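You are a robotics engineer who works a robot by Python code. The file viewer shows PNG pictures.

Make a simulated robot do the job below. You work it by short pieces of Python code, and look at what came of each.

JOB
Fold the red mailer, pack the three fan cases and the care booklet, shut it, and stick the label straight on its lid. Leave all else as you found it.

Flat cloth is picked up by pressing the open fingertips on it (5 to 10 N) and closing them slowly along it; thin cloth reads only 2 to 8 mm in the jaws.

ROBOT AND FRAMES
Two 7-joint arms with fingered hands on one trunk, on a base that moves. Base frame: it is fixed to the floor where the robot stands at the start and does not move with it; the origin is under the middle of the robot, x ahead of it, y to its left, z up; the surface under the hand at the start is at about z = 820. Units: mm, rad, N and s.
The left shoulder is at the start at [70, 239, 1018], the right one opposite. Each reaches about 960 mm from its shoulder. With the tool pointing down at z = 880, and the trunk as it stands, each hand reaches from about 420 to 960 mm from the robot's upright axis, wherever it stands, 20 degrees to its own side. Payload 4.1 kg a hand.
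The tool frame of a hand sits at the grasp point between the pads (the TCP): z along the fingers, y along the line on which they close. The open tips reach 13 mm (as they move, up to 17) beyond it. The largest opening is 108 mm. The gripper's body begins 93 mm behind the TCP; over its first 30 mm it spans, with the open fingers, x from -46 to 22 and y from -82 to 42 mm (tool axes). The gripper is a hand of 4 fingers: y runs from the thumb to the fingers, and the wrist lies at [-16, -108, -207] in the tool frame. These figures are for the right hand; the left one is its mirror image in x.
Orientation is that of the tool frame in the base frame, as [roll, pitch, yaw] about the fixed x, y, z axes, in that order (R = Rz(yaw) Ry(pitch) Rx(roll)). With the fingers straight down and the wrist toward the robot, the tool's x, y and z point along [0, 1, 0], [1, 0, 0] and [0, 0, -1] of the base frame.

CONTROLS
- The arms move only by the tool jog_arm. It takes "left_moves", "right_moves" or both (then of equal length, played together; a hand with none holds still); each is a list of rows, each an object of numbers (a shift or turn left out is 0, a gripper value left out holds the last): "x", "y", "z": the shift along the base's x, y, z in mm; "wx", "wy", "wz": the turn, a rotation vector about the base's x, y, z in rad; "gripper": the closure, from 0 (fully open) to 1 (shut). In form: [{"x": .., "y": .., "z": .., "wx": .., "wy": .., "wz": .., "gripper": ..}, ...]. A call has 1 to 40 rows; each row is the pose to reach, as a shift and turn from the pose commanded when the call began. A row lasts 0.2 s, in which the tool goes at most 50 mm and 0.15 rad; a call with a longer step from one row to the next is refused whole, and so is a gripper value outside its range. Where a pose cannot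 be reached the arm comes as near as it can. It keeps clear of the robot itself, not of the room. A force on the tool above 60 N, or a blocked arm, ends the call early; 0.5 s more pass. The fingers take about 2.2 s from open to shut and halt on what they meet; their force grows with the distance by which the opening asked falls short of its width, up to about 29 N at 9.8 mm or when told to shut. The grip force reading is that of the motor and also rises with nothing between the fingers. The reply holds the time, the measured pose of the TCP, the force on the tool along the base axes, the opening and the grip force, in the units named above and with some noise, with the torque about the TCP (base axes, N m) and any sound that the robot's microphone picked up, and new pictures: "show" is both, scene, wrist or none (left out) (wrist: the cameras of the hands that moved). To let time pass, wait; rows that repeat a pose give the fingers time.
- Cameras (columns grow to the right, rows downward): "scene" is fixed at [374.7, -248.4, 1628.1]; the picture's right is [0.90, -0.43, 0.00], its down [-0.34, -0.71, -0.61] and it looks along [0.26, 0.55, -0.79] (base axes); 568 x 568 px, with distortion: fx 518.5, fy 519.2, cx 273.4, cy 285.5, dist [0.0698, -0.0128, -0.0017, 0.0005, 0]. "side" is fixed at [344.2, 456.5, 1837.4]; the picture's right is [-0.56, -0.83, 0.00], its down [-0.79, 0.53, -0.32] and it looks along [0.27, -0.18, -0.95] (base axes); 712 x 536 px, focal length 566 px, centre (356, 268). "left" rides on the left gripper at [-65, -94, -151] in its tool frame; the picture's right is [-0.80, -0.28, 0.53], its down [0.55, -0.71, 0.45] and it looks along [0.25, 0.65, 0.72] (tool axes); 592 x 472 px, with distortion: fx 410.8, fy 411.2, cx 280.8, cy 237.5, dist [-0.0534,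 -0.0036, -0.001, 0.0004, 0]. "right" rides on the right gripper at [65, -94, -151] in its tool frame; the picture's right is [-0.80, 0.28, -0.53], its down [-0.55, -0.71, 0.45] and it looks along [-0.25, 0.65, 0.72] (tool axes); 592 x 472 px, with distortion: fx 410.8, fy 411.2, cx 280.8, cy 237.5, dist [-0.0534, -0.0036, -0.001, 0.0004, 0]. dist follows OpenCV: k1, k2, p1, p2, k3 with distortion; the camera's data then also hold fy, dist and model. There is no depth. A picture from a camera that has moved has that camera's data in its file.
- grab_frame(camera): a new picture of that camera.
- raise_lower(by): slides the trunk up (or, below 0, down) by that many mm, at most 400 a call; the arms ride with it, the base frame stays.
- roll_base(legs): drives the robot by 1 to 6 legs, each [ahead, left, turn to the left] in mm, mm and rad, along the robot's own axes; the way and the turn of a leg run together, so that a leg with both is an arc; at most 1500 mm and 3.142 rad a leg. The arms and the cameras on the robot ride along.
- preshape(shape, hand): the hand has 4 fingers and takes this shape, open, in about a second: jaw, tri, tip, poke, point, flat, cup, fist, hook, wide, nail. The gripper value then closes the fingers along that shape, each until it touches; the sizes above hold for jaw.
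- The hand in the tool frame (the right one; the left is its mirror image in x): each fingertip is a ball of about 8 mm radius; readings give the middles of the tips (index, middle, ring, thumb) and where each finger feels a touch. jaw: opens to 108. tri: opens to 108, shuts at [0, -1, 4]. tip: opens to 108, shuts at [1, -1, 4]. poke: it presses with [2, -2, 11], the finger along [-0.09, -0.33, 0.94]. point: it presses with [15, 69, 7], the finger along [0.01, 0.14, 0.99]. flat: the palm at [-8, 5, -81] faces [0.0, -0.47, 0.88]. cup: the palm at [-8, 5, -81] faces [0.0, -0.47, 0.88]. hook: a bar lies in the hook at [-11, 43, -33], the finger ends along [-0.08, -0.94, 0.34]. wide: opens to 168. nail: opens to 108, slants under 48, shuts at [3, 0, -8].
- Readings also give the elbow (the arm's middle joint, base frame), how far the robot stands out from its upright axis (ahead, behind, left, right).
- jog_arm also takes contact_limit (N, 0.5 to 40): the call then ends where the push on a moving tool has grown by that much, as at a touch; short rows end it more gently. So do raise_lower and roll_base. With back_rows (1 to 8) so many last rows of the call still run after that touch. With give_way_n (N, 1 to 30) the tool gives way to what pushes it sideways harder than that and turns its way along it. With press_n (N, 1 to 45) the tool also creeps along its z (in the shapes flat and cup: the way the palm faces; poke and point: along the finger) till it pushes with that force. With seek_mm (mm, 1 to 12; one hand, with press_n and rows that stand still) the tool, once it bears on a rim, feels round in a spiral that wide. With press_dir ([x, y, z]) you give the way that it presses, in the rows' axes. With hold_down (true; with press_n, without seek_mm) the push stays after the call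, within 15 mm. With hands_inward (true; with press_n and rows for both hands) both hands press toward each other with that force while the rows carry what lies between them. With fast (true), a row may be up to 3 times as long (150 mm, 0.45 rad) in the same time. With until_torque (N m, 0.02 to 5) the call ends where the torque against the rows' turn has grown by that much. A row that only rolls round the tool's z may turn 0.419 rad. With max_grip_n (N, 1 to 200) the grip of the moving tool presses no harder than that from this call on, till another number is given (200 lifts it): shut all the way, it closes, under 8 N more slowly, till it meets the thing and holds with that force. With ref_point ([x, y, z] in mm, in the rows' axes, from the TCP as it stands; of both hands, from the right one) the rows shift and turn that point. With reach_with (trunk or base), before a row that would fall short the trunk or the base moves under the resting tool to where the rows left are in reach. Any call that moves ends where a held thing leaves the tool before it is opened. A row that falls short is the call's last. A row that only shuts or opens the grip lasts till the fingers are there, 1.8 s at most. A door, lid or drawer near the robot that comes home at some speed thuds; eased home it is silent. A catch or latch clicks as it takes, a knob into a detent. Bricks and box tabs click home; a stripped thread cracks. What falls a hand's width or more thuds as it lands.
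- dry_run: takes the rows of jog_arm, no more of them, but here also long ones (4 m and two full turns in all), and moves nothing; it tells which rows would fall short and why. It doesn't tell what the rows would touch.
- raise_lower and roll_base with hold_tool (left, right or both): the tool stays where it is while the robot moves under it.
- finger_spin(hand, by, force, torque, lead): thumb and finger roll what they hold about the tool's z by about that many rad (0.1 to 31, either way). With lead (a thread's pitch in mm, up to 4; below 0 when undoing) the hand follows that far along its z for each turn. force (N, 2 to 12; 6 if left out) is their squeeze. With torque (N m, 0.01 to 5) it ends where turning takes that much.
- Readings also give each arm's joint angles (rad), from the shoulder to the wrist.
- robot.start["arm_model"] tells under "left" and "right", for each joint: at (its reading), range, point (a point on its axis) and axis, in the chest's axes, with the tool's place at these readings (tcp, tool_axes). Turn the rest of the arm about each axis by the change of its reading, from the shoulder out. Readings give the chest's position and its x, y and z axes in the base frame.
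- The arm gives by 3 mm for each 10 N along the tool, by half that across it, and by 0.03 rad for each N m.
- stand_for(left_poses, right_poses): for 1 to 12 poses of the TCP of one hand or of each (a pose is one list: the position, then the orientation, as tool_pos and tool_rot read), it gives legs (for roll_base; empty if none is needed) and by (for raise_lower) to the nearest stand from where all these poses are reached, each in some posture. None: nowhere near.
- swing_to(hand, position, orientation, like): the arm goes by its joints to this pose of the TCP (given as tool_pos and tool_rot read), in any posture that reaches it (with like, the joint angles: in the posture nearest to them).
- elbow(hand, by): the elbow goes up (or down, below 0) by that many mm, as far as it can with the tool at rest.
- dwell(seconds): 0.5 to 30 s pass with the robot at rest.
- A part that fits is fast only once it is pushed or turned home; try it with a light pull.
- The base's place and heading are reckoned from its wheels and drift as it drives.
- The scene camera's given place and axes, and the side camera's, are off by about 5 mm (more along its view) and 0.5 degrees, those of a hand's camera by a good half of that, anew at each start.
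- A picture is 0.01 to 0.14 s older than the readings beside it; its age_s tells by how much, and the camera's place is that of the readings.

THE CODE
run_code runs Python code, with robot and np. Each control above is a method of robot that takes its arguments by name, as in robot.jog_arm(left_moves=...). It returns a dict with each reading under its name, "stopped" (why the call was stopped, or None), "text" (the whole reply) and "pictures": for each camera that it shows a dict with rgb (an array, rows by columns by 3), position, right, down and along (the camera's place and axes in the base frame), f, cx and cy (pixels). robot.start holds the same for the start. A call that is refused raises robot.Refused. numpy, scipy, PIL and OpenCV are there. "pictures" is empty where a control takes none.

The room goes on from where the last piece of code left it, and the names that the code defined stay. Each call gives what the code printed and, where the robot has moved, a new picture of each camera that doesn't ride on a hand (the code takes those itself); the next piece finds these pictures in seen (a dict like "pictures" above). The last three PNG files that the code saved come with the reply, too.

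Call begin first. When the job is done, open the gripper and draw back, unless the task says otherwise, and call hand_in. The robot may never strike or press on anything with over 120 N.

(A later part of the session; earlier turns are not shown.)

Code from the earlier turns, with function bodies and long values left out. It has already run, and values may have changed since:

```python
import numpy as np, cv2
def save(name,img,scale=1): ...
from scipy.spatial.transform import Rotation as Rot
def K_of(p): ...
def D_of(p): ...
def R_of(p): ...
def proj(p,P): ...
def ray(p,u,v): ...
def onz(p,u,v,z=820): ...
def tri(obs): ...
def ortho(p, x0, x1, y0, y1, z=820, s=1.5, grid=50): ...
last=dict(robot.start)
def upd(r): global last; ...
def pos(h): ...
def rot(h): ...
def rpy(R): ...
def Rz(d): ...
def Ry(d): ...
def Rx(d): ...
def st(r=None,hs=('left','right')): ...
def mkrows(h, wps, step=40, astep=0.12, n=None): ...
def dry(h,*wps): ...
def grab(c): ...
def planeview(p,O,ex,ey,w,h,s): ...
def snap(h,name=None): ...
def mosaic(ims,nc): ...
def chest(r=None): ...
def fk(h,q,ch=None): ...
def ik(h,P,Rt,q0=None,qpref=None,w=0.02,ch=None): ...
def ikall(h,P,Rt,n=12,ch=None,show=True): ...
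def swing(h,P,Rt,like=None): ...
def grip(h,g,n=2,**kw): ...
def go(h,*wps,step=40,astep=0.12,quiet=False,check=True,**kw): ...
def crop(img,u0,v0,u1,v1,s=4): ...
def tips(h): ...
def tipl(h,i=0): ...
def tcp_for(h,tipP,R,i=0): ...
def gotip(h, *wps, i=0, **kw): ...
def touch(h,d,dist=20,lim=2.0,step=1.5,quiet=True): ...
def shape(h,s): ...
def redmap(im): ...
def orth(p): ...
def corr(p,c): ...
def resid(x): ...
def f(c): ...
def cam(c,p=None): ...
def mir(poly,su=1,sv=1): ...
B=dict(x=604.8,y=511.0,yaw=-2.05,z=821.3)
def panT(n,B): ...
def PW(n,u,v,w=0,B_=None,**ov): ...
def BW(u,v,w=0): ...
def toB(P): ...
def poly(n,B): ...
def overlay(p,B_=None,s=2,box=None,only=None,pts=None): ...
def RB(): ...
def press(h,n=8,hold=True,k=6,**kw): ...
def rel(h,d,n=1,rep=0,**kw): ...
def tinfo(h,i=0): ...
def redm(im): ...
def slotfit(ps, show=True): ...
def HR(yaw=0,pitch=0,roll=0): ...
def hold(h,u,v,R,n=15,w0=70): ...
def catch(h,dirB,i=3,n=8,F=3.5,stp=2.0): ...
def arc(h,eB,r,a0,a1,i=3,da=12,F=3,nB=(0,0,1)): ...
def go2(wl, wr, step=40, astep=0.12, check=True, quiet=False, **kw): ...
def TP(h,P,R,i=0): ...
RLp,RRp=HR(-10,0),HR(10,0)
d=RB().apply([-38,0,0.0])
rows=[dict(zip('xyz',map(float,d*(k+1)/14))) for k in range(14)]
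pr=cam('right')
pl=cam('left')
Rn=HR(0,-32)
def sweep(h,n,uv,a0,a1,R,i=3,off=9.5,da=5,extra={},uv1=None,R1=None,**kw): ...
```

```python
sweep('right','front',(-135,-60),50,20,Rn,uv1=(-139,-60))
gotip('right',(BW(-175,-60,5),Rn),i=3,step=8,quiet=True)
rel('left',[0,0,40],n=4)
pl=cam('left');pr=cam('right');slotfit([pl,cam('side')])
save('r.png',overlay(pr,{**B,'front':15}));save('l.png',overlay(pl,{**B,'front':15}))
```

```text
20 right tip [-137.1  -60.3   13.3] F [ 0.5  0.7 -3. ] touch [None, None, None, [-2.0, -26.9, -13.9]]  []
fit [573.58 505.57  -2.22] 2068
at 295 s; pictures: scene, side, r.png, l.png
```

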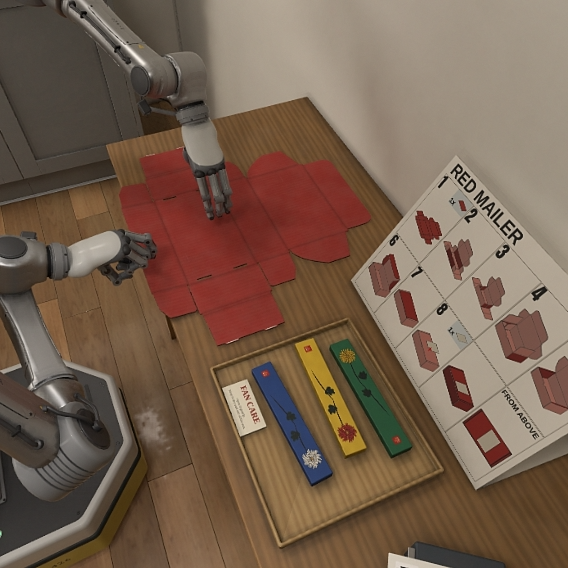

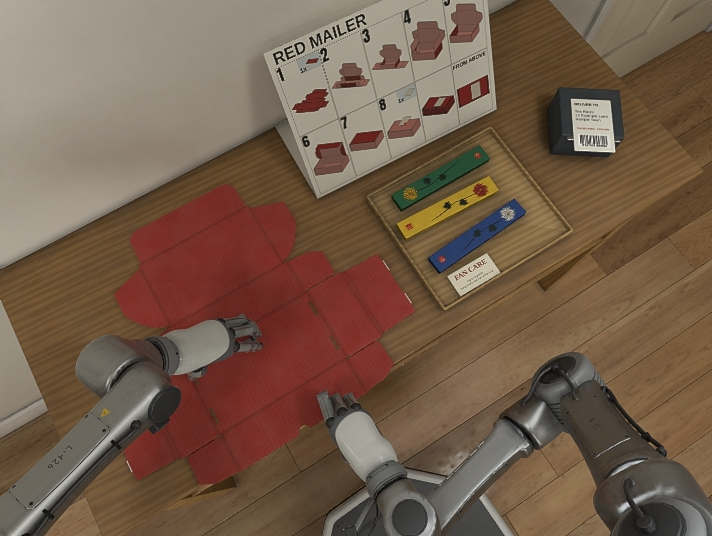

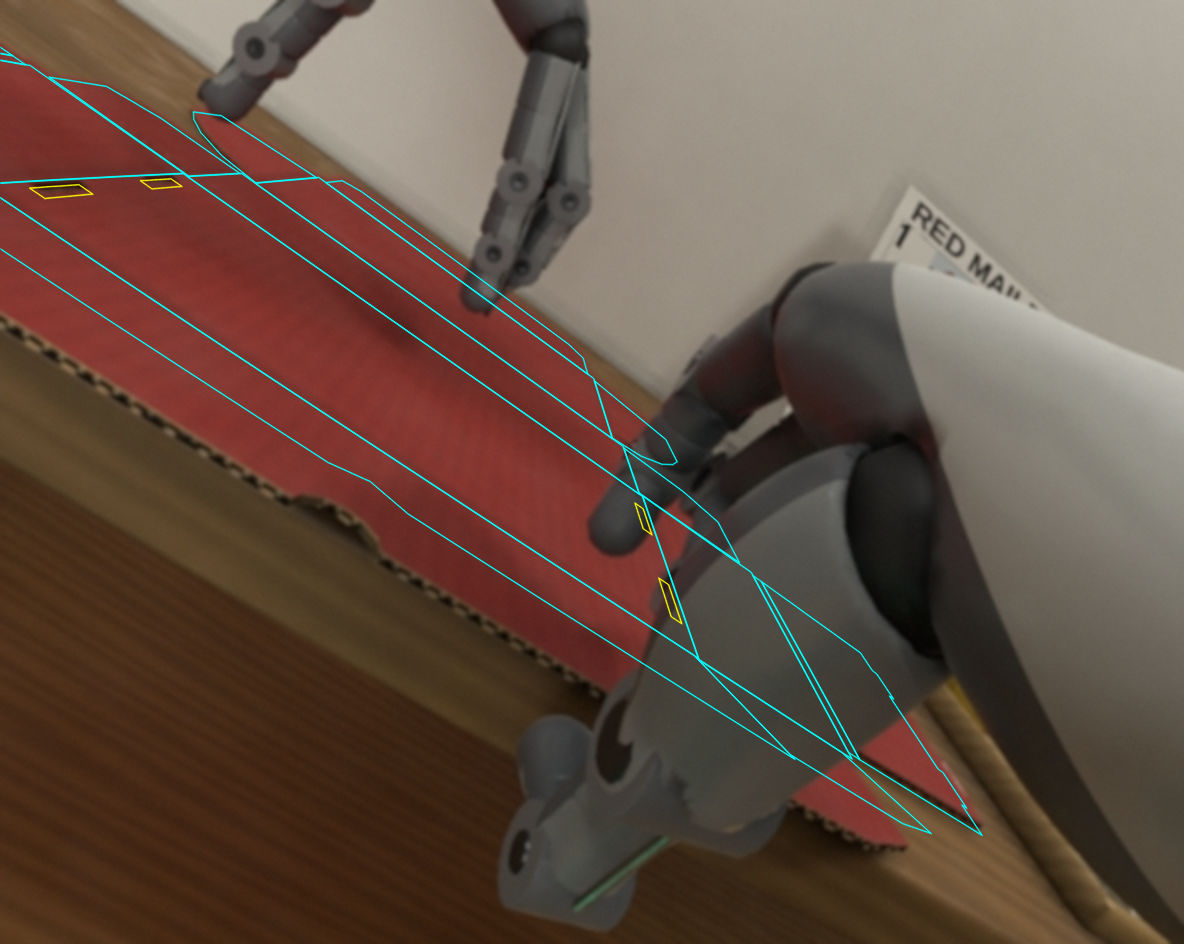

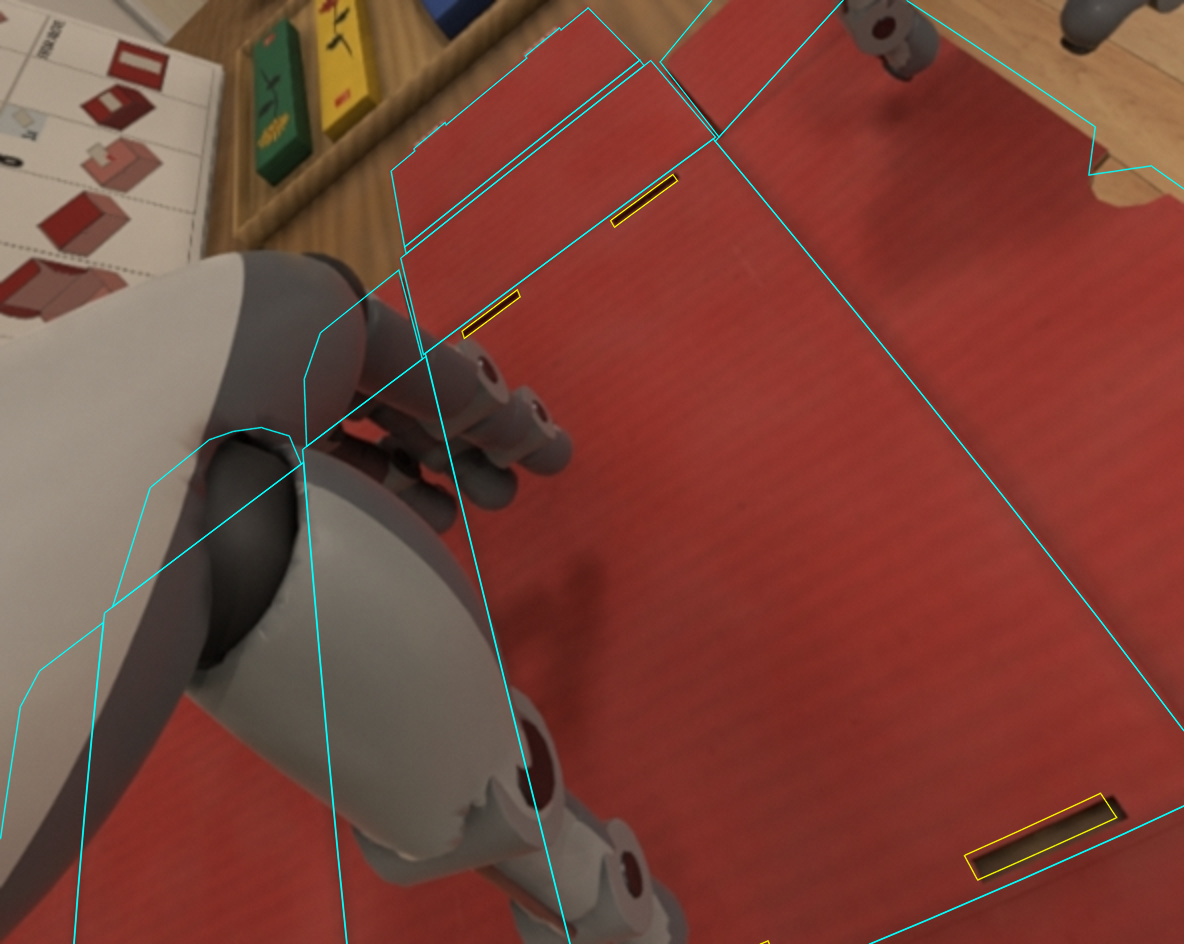

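```python
hold('left',-33,56,HR(-88),n=20,w0=55)
slotfit([cam('left'),cam('side')])
gotip('right',(BW(-170,-60,-13),Rn),(BW(-142,-60,-13),Rn),i=3,step=6,quiet=True,contact_limit=4);tinfo('right',3)
sweep('right','front',(-142,-60),0,15,Rn,uv1=(-139,-60))
sweep('right','front',(-139,-60),15,30,Rn,uv1=(-135,-60))
for a in range(30,90,15): sweep('right','front',(-135,-60),a,a+15,Rn)
save('r.png',overlay(cam('right'),{**B,'front':90}));save('l.png',overlay(cam('left'),{**B,'front':90}))
```

```text
hold left [[-38.0, -4.0, 9.0], [-20.0, -2.0, 10.0], [-2.0, -4.0, 14.0], [-26.0, 114.0, 9.0]] [-3.1, 2.8, 21.0]
fit [573.13 506.63  -1.6 ] 1033
right tip [-142.   -59.4  -12.3] F [0.4 0.4 0. ] touch None  []
15 right tip [-140.4  -60.7    5.8] F [-1.1 -0.3 -2.4] touch [None, None, None, [-1.8, -27.7, -13.9]]  []
30 right tip [-132.3  -60.8   24.1] F [-3.7 -2.  -3.5] touch [None, None, None, [-1.9, -27.2, -11.8]]  []
45 right tip [-121.9  -58.9   38.8] F [-2.8 -2.6 -5. ] touch [None, None, None, [-1.3, -24.0, -11.2]]  []
60 right tip [-112.   -58.5   49.7] F [-3.  -0.9 -5. ] touch [None, None, None, [-2.1, -24.6, -9.6]]  []
75 right tip [-96.3 -60.3  58.8] F [-4.  -0.  -2.2] touch [None, None, None, [-2.7, -24.9, -4.8]]  []
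90 right tip [-81.4 -61.4  62.1] F [-3.9  0.6 -2.3] touch [None, None, None, [-7.3, -27.1, 0.0]]  []
at 311 s; pictures: scene, side, r.png, l.png
```

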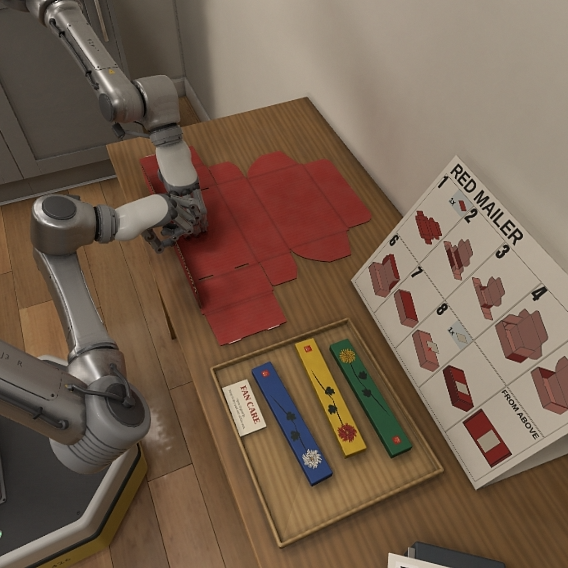

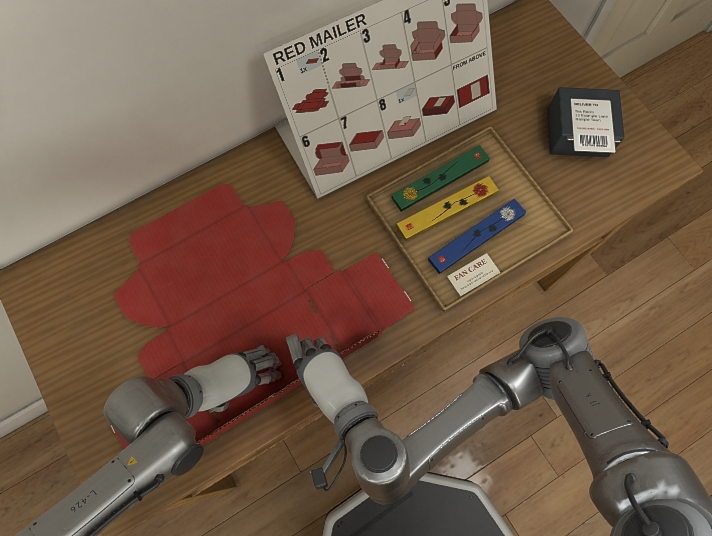

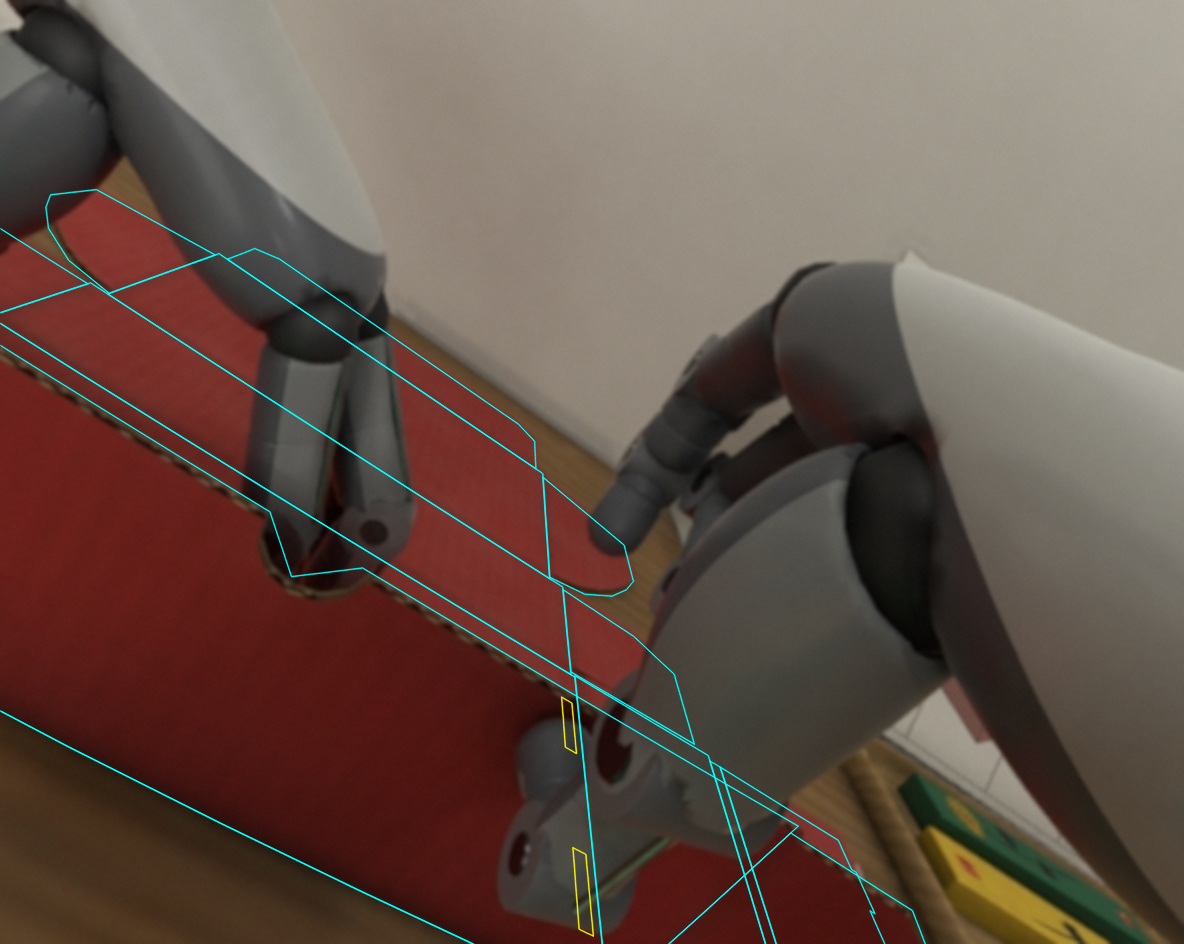

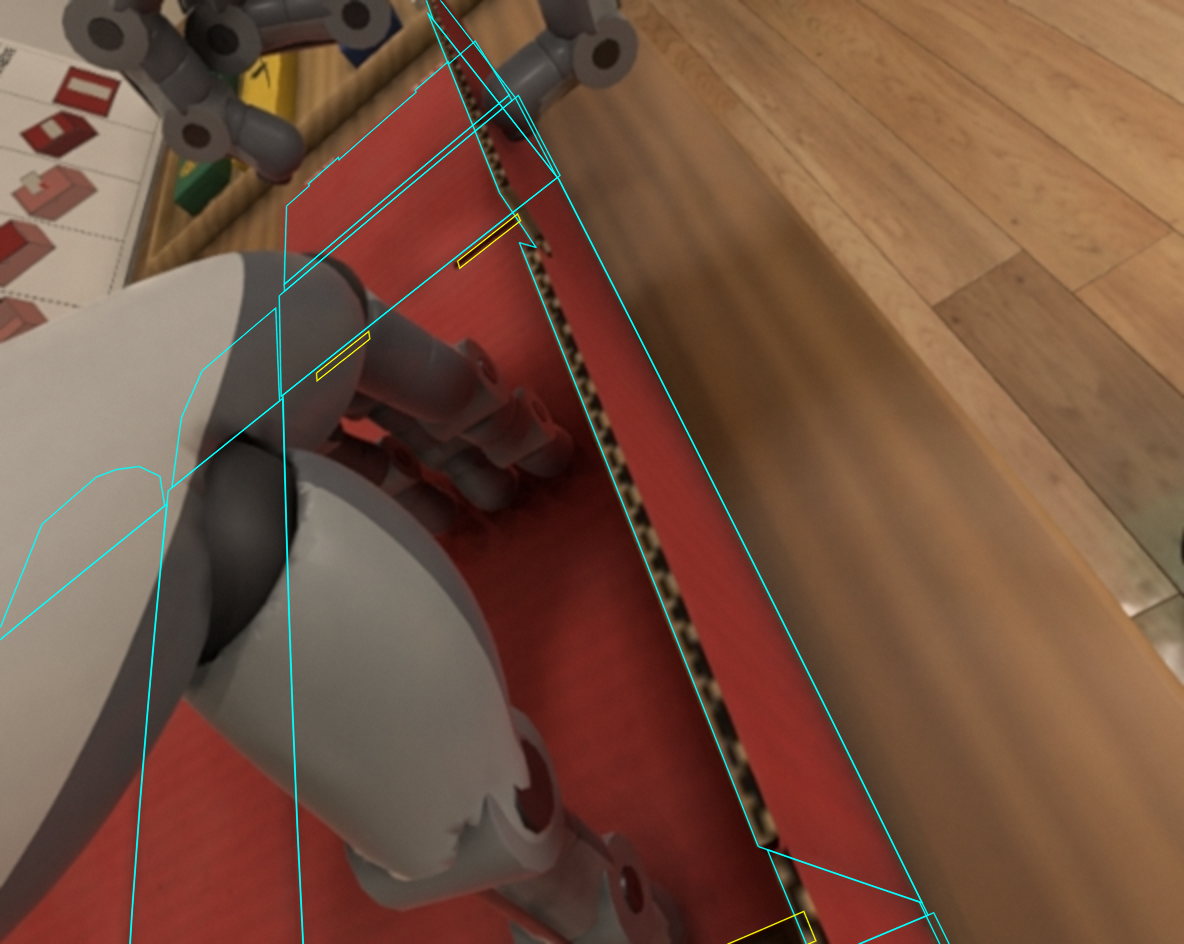

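```python
for a in (90,80,70,60,50): sweep('right','front',(-135,-60),a,a-10,Rn)
gotip('right',(BW(-165,-60,35),Rn),i=3,step=10,quiet=True)
upd(robot.dwell(seconds=3))
def multi(p,n,angs,s=2,box=None,only=None):
    im=None
    for k,a in enumerate(angs):
        q=dict(p)
        im2=overlay(p,{**B,n:a},s=s,only=only or [n])
        im=im2 if im is None else np.where((np.abs(im2.astype(int)-base).sum(-1)>30)[...,None],im2,im)
        if k==0: base=overlay(p,B,s=s,only=[]).astype(int)
    if box: im=im[int(box[1]*s):int(box[3]*s),int(box[0]*s):int(box[2]*s)]
    return im
save('r.png',multi(cam('right'),'front',[40,50,60,70]));save('l.png',multi(cam('left'),'front',[40,50,60,70]))
```

```text
80 right tip [-90.6 -59.1  66.1] F [-2.4 -0.6  0.5] touch [None, None, None, [-4.7, -23.4, -2.4]]  []
70 right tip [-103.6  -59.7   54. ] F [-1.1 -0.7  0. ] touch [None, None, None, [-1.5, -22.8, -8.4]]  []
60 right tip [-110.1  -61.2   50.9] F [-0.8  0.1 -0.9] touch [None, None, None, [-1.0, -21.7, -9.6]]  []
50 right tip [-120.1  -58.    40.6] F [-1.2 -0.6  0.7] touch None  []
40 right tip [-127.1  -60.9   34.5] F [ 0.  -0.3  0.5] touch None  []
at 322 s; pictures: scene, side, r.png, l.png
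```

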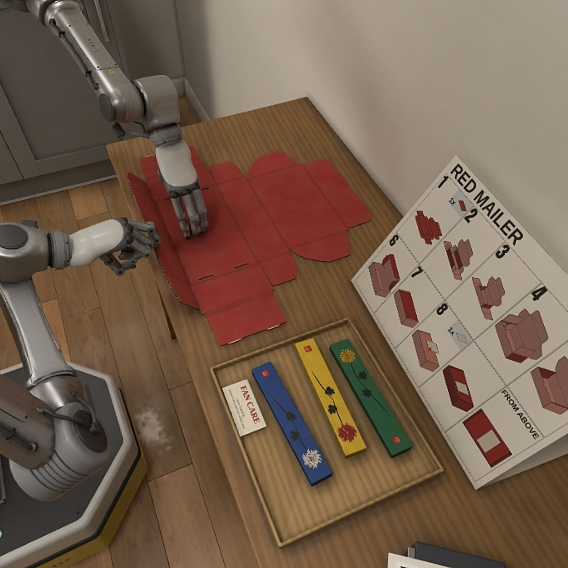

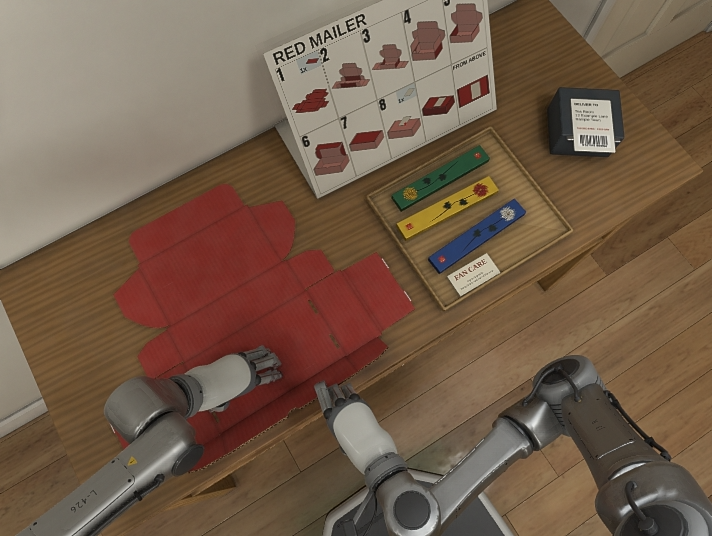

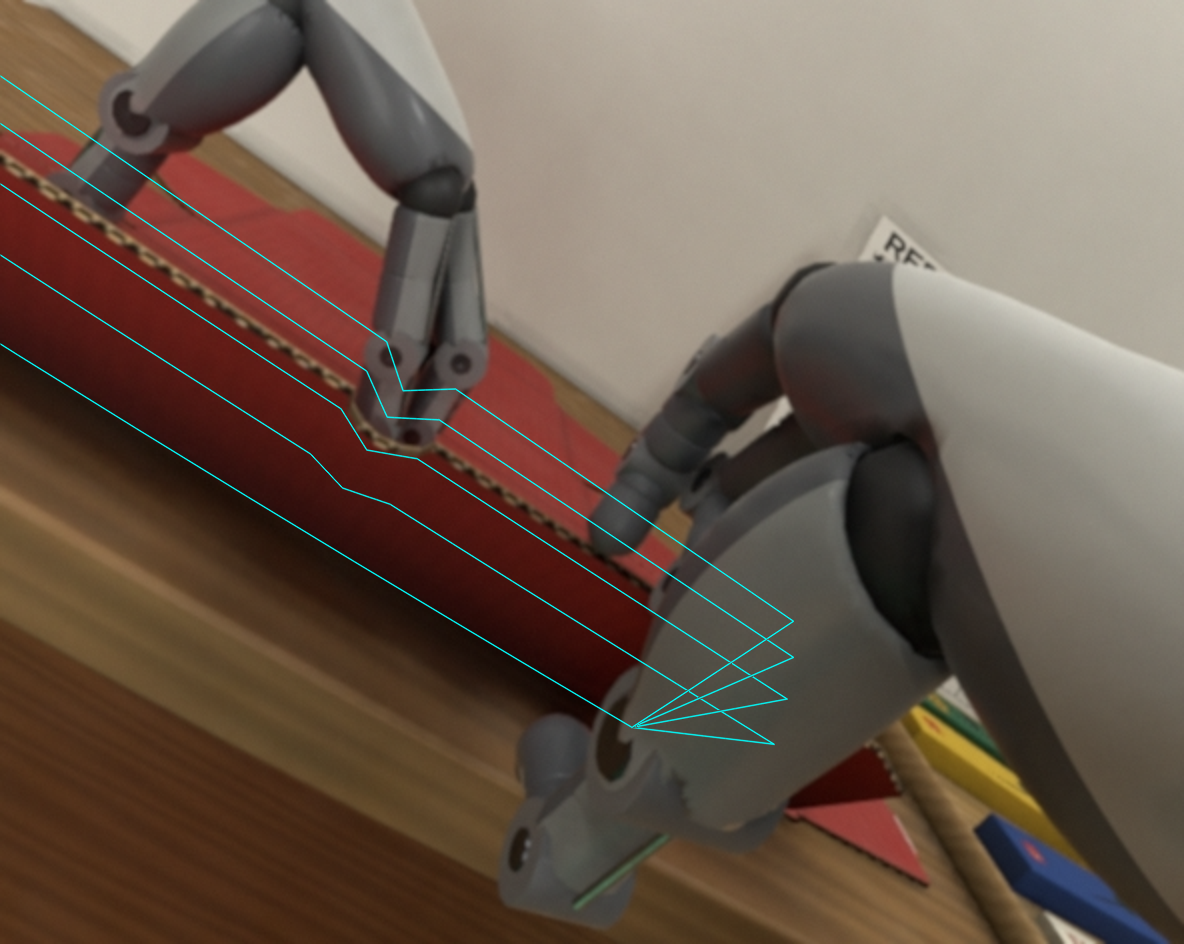

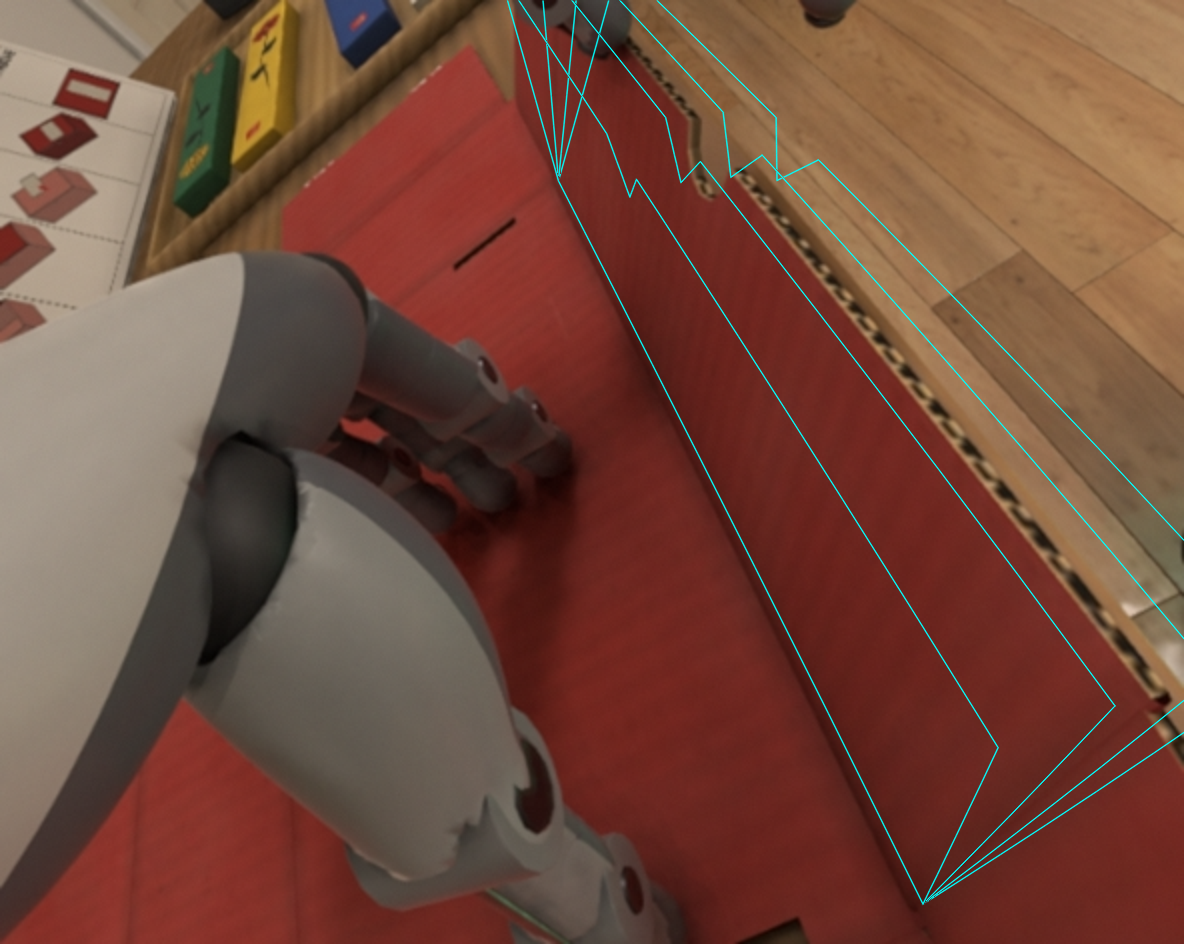

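```python
B['front']=55
rel('left',[0,0,100],n=5)
go('left',([560,760,1000],HR(-70,0)))
shape('left','flat');print(last['left_fingertips'])
pl=cam('left');slotfit([pl,cam('side')])
c,Rc=chest()
for dz in (0,-60,-120):
    ch=(c+[0,0,dz],Rc)
    for nm,h,P,R,i in[('under','left',BW(230,120,32),HR(-70,-25),1),('under','left',BW(230,120,32),HR(-60,-25),1),('up','left',BW(130,100,130),HR(-80,-25),1),('over','left',BW(-20,30,120),HR(-110,-15),1),('tilt','right',BW(-134,-40,30),Rn,3)]:
        q,e,a,pts=ik(h,tcp_for(h,P,R,i),R,ch=ch);print(dz,nm,q.round(2),round(e,1),pts[3].round(),pts[5].round())
save('l.png',overlay(pl))
```

```text
t 325.3 stopped: None sound: []
  left [558.6 760.3 999. ] [-179.6    0.1   18.3] F [0.5, 0.3, 0.0] gap 103.4 gf 0.0
[[-12.2, 103.5, -27.4], [10.1, 115.3, -20.9], [35.2, 104.9, -25.3], [-13.5, 52.0, -29.2]]
fit [574.81 506.13  -1.5 ] 2202
0 under [ 0.87  0.46 -0.3   0.67  1.71 -1.21 -1.47] 0.0 [ 400.  852. 1035.] [724. 889. 928.]
0 under [ 0.73  0.65 -0.64  1.11  1.87 -0.8  -1.15] 0.0 [ 352.  923. 1021.] [679. 870. 927.]
0 up [ 0.74  0.8  -0.58  1.37  1.98 -1.12 -1.15] 0.0 [ 341.  969. 1055.] [ 672.  882. 1025.]
0 over [ 0.91  0.85 -0.87  1.58  2.07 -1.29 -1.26] 0.0 [ 371.  965. 1103.] [ 658.  780. 1063.]
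0 tilt [ 0.16  0.31 -1.16  2.09 -0.87 -1.46  1.21] 0.0 [150. 174. 857.] [270. 461. 979.]
-60 under [ 0.85  0.6  -0.47  0.95  1.85 -1.13 -1.26] 0.0 [386. 899. 988.] [724. 889. 927.]
-60 under [ 0.76  0.76 -0.68  1.28  1.85 -0.77 -0.97] 0.0 [351. 952. 988.] [679. 870. 927.]
-60 up [ 0.81  0.89 -0.61  1.46  2.05 -1.09 -1.06] 0.0 [ 345.  988. 1032.] [ 672.  882. 1025.]
-60 over [ 0.99  0.92 -0.87  1.64  2.15 -1.3  -1.19] 0.0 [ 377.  976. 1080.] [ 658.  780. 1063.]
-60 tilt [ 0.12  0.17 -1.05  2.21 -0.87 -1.49  0.95] 0.0 [135. 224. 787.] [270. 461. 979.]
-120 under [ 0.89  0.72 -0.58  1.1   1.94 -1.08 -1.13] 0.0 [385. 931. 960.] [724. 889. 927.]
-120 under [ 0.88  0.9  -0.85  1.4   1.97 -0.68 -0.88] 0.0 [359. 981. 985.] [679. 870. 927.]
-120 up [ 0.9   0.97 -0.66  1.52  2.12 -1.08 -0.98] 0.0 [ 351. 1002. 1013.] [ 672.  882. 1025.]
-120 over [ 1.09  0.97 -0.87  1.67  2.23 -1.31 -1.13] 0.0 [ 382.  983. 1057.] [ 658.  780. 1063.]
-120 tilt [ 0.1  -0.02 -0.95  2.3  -0.88 -1.53  0.66] 0.0 [129. 296. 725.] [270. 461. 979.]
at 327 s; pictures: scene, side, l.png
```

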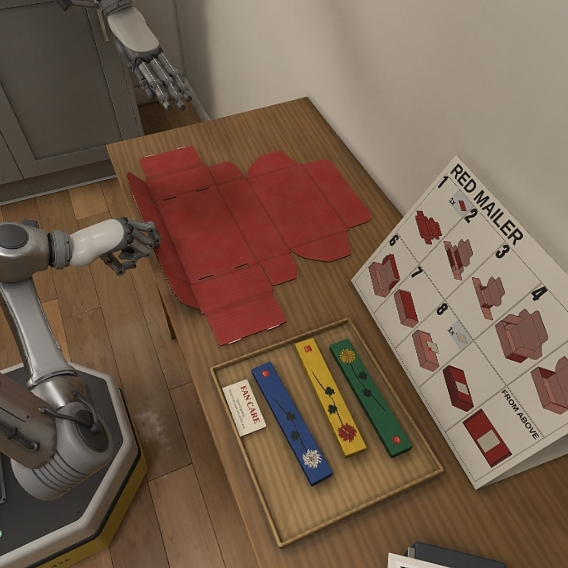

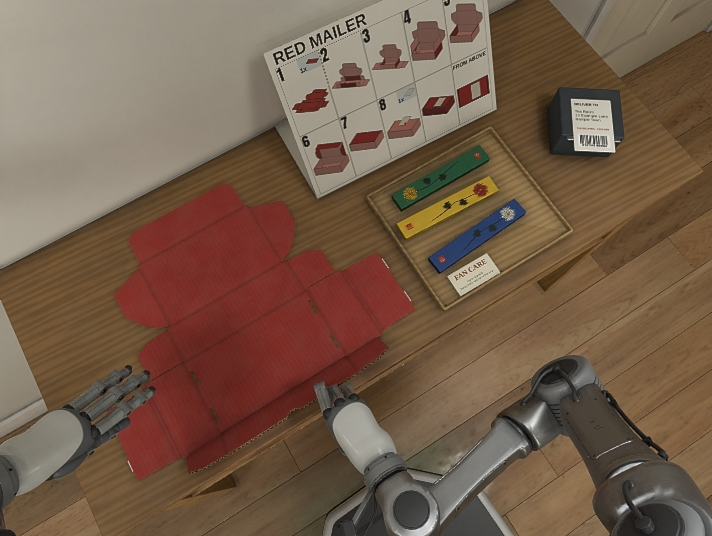

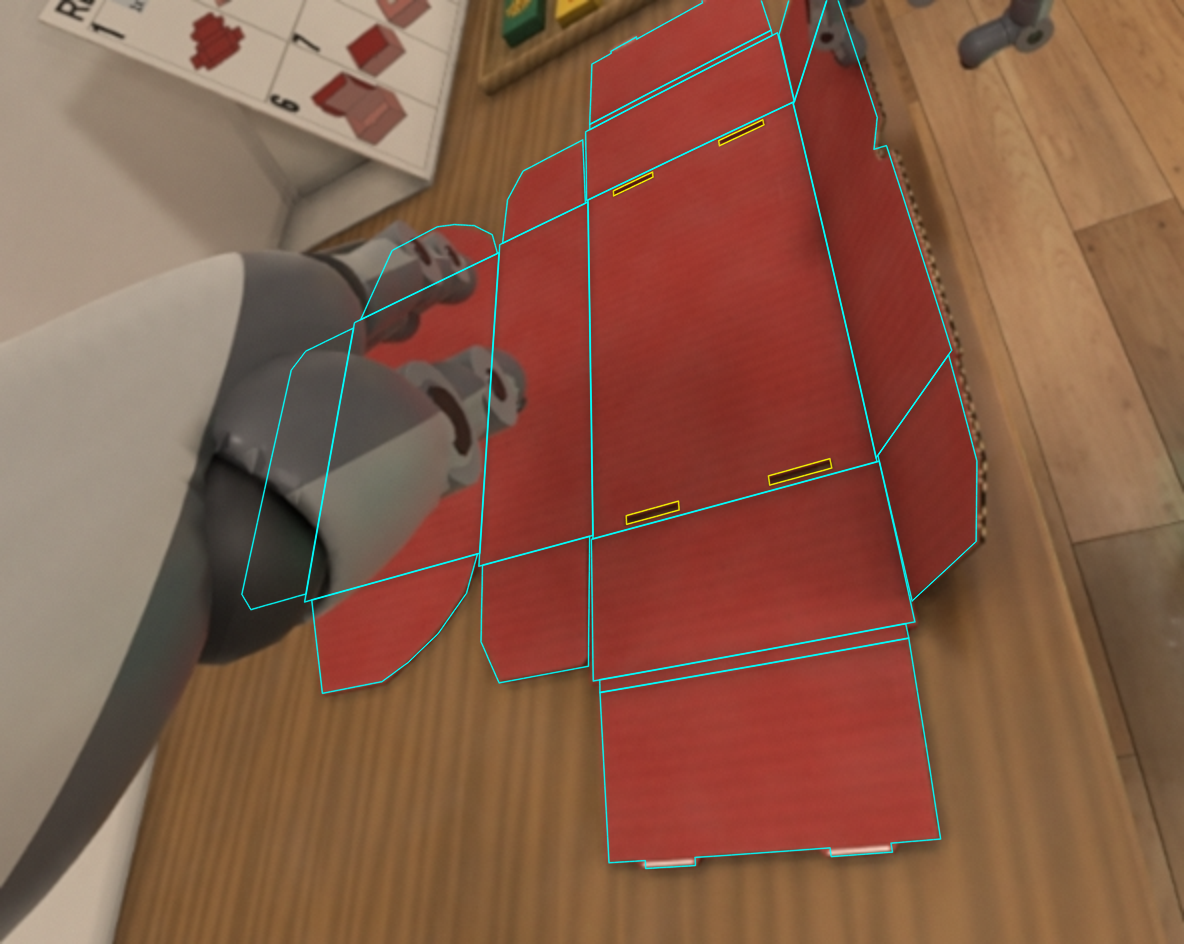

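```python
RU=HR(-68,-25)
gotip('left',(BW(262,215,90),RU),(BW(262,215,34),RU),i=1,step=25);print(toB(tips('left')).round())
def edgeF(phi,v=-40,o=(8,9.5)): return BW(-71.5-74.5*np.cos(np.radians(phi))+o[0],v,74.5*np.sin(np.radians(phi))+o[1])
gotip('right',(BW(-155,-45,85),Rn),(BW(-106,-40,82),Rn),i=3,step=15,quiet=True)
gotip('right',*[(edgeF(p),Rn) for p in (55,52,49,46,43,40)],i=3,step=4,quiet=True);tinfo('right',3)
gotip('right',*[(edgeF(p),Rn) for p in (37,34,31,28,25)],i=3,step=4,quiet=True);tinfo('right',3)
save('l.png',cam('left')['rgb'],2);save('r.png',cam('right')['rgb'],2)
```

```text
Traceback (most recent call last):
  File "code37", line 3, in <module>
    gotip('left',(BW(262,215,90),RU),(BW(262,215,34),RU),i=1,step=25);print(toB(tips('left')).round())
    ~~~~~^^^^^^^^^^^^^^^^^^^^^^^^^^^^^^^^^^^^^^^^^^^^^^^^^^^^^^^^^^^^
  File "code18", line 12, in gotip
    return go(h,*out,**kw)
  File "code15", line 8, in go
    raise RuntimeError(d['text'])
RuntimeError: left hand would fall short: row 12, 13, 14, 15 (row 12: the arm is stretched; short by 17.0 mm and 0.017 rad; the last pose is in reach with the trunk moved by -100.0 mm; with reach_with the robot looks for a place from which the rows are in reach)
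left fingertips at the last pose, as now bent (base frame): [[818.0, 719.0, 857.0], [844.0, 715.0, 856.0], [863.0, 734.0, 855.0], [799.0, 762.0, 838.0]]
at 327 s; pictures: scene, side
```

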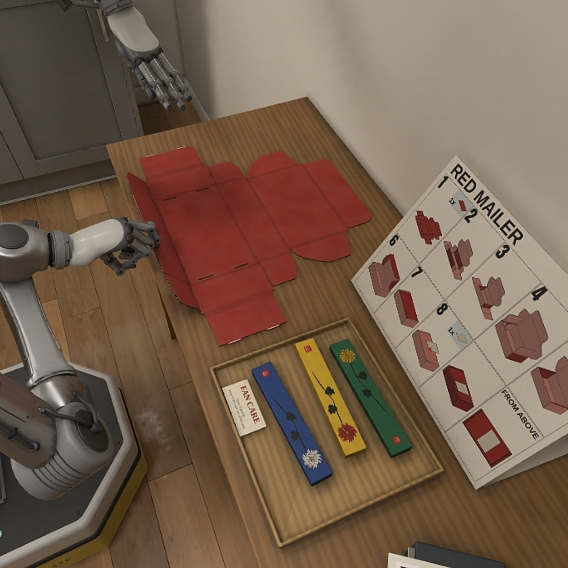

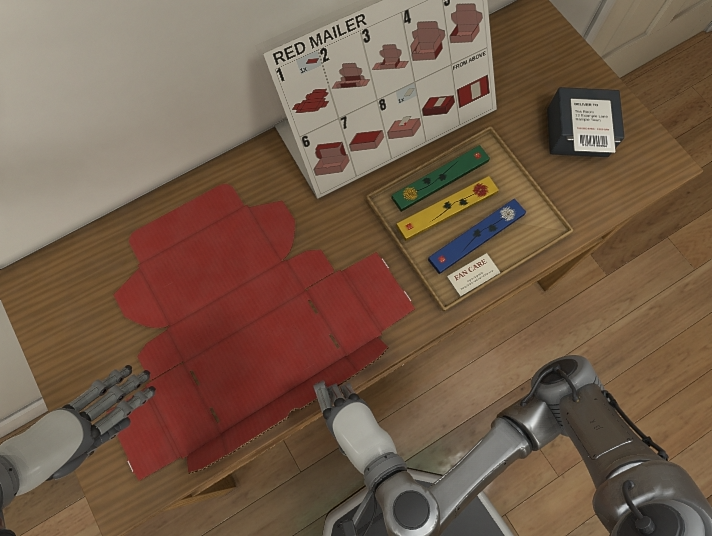

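```python
RU=HR(-66,-25)
gotip('left',(BW(222,215,90),RU),(BW(222,215,36),RU),i=1,step=25);print(toB(tips('left')).round())
def edgeF(phi,v=-40,o=(8,9.5)): return BW(-71.5-74.5*np.cos(np.radians(phi))+o[0],v,74.5*np.sin(np.radians(phi))+o[1])
gotip('right',(BW(-155,-45,85),Rn),(BW(-106,-40,82),Rn),i=3,step=15,quiet=True)
gotip('right',*[(edgeF(p),Rn) for p in (55,52,49,46,43,40)],i=3,step=4,quiet=True);tinfo('right',3)
gotip('right',*[(edgeF(p),Rn) for p in (37,34,31,28,25)],i=3,step=4,quiet=True);tinfo('right',3)
save('l.png',cam('left')['rgb'],2);save('r.png',cam('right')['rgb'],2)
```

```text
t 331.0 stopped: None sound: []
  left [756.5 800.6 790.1] [154.9   0.1  22.5] F [0.6, 0.2, -0.4] gap 103.6 gf 0.1
[[196. 219.  38.]
 [222. 216.  37.]
 [240. 237.  36.]
 [176. 262.  17.]]
right tip [-121.7  -40.9   58. ] F [-0.4  0.1  1.9] touch [None, None, None, [-2.5, -39.0, -3.9]]  []
right tip [-131.4  -42.4   40.3] F [-0.4 -0.7  3.2] touch [None, None, None, [-1.8, -42.2, -5.5]]  []
at 337 s; pictures: scene, side, l.png, r.png
```

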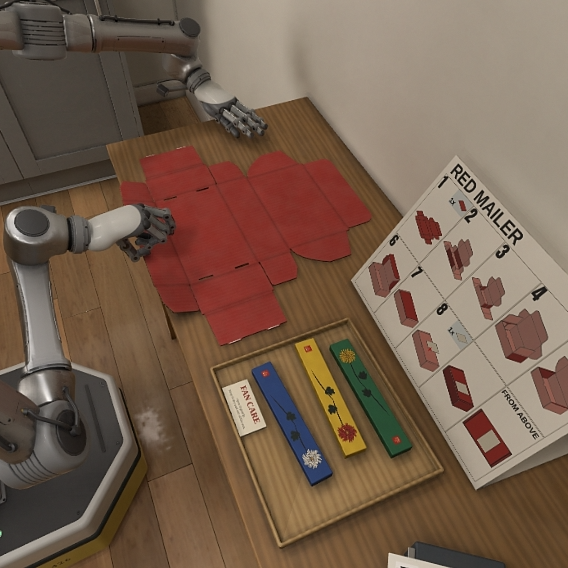

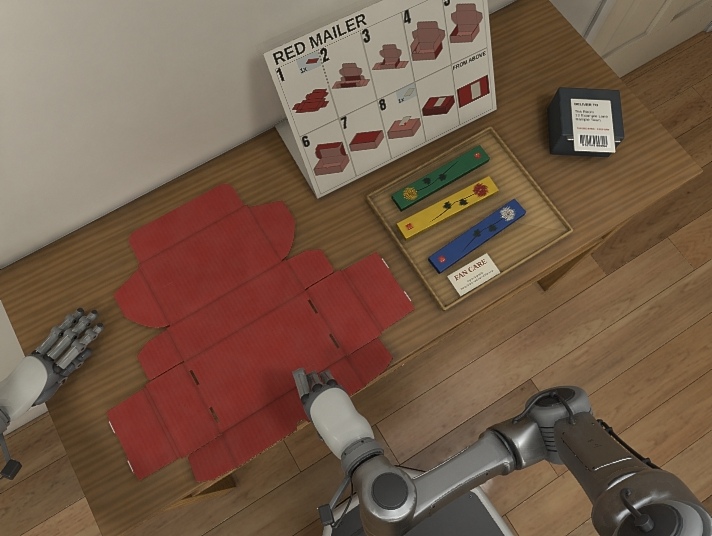

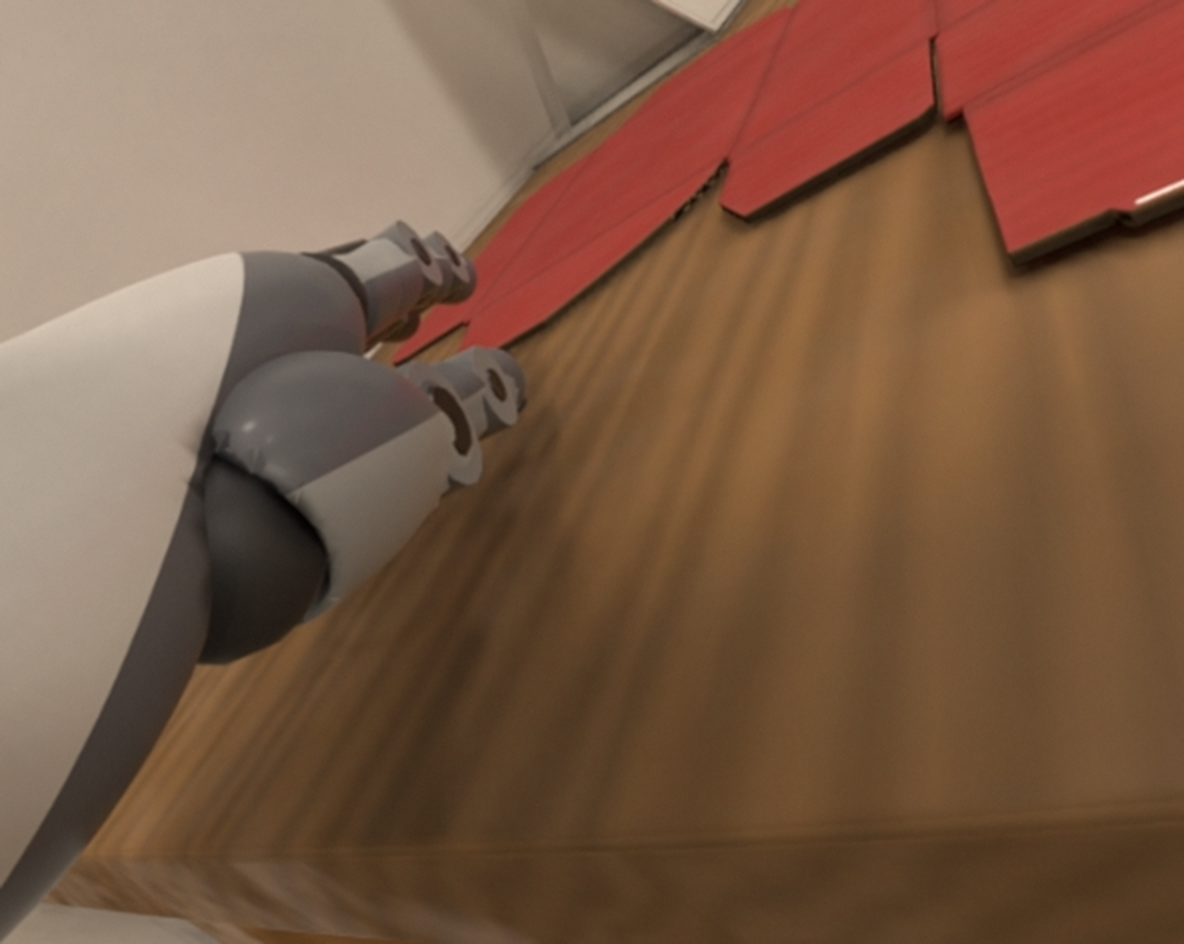

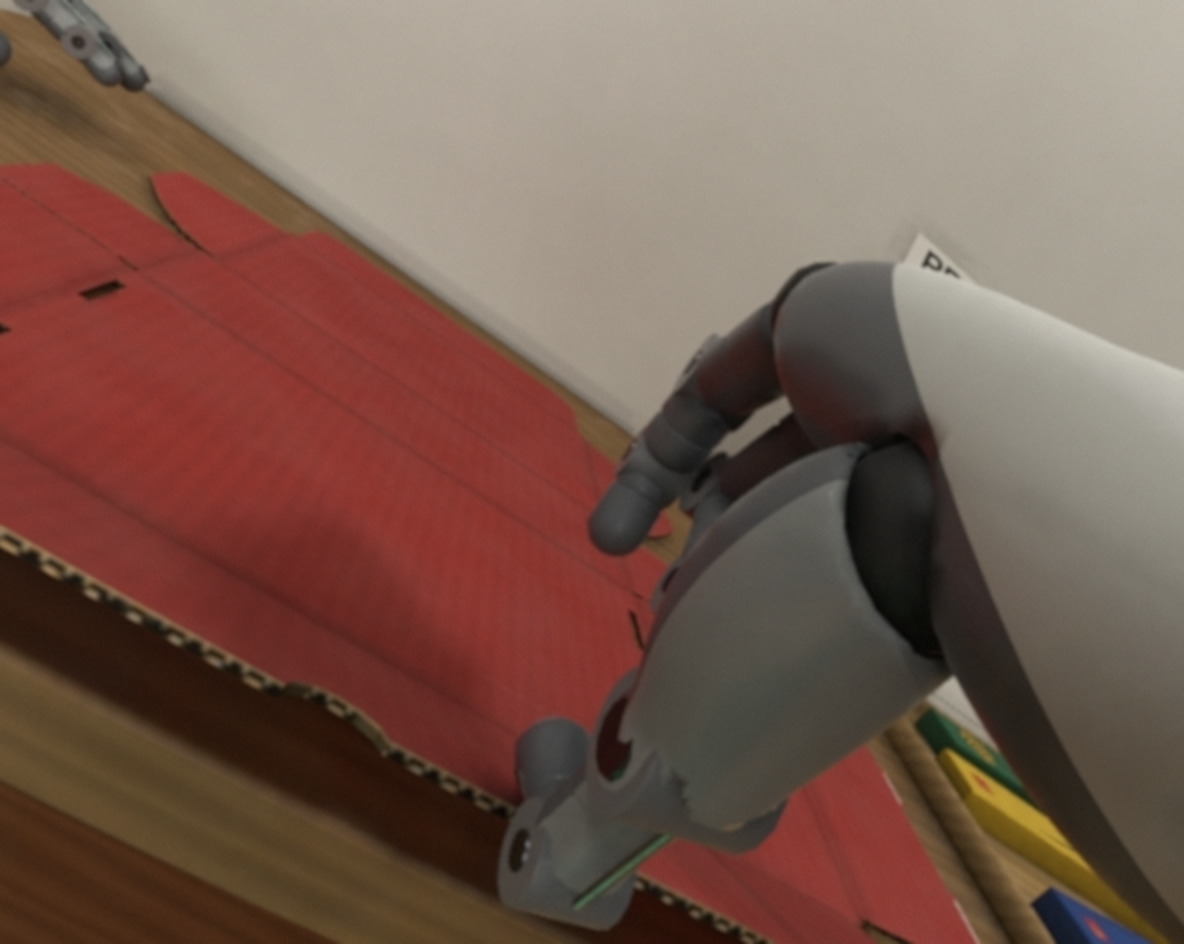

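```python
gotip('right',*[(edgeF(p),Rn) for p in (23,21,19,17,15)],i=3,step=4,quiet=True);tinfo('right',3)
gotip('right',*[(edgeF(p),Rn) for p in (13,11,9,7,5,5)],i=3,step=4,quiet=True);tinfo('right',3)
save('l.png',cam('left')['rgb'],2);save('r.png',cam('right')['rgb'],2)
```

```text
right tip [-133.2  -38.6   28.5] F [-0.7 -0.9  1.6] touch [None, None, None, [-2.0, -42.3, -4.7]]  []
right tip [-137.9  -41.1   15.9] F [-0.4  0.7  1.8] touch [None, None, None, [-1.4, -39.5, -4.5]]  []
at 340 s; pictures: scene, side, l.png, r.png
```

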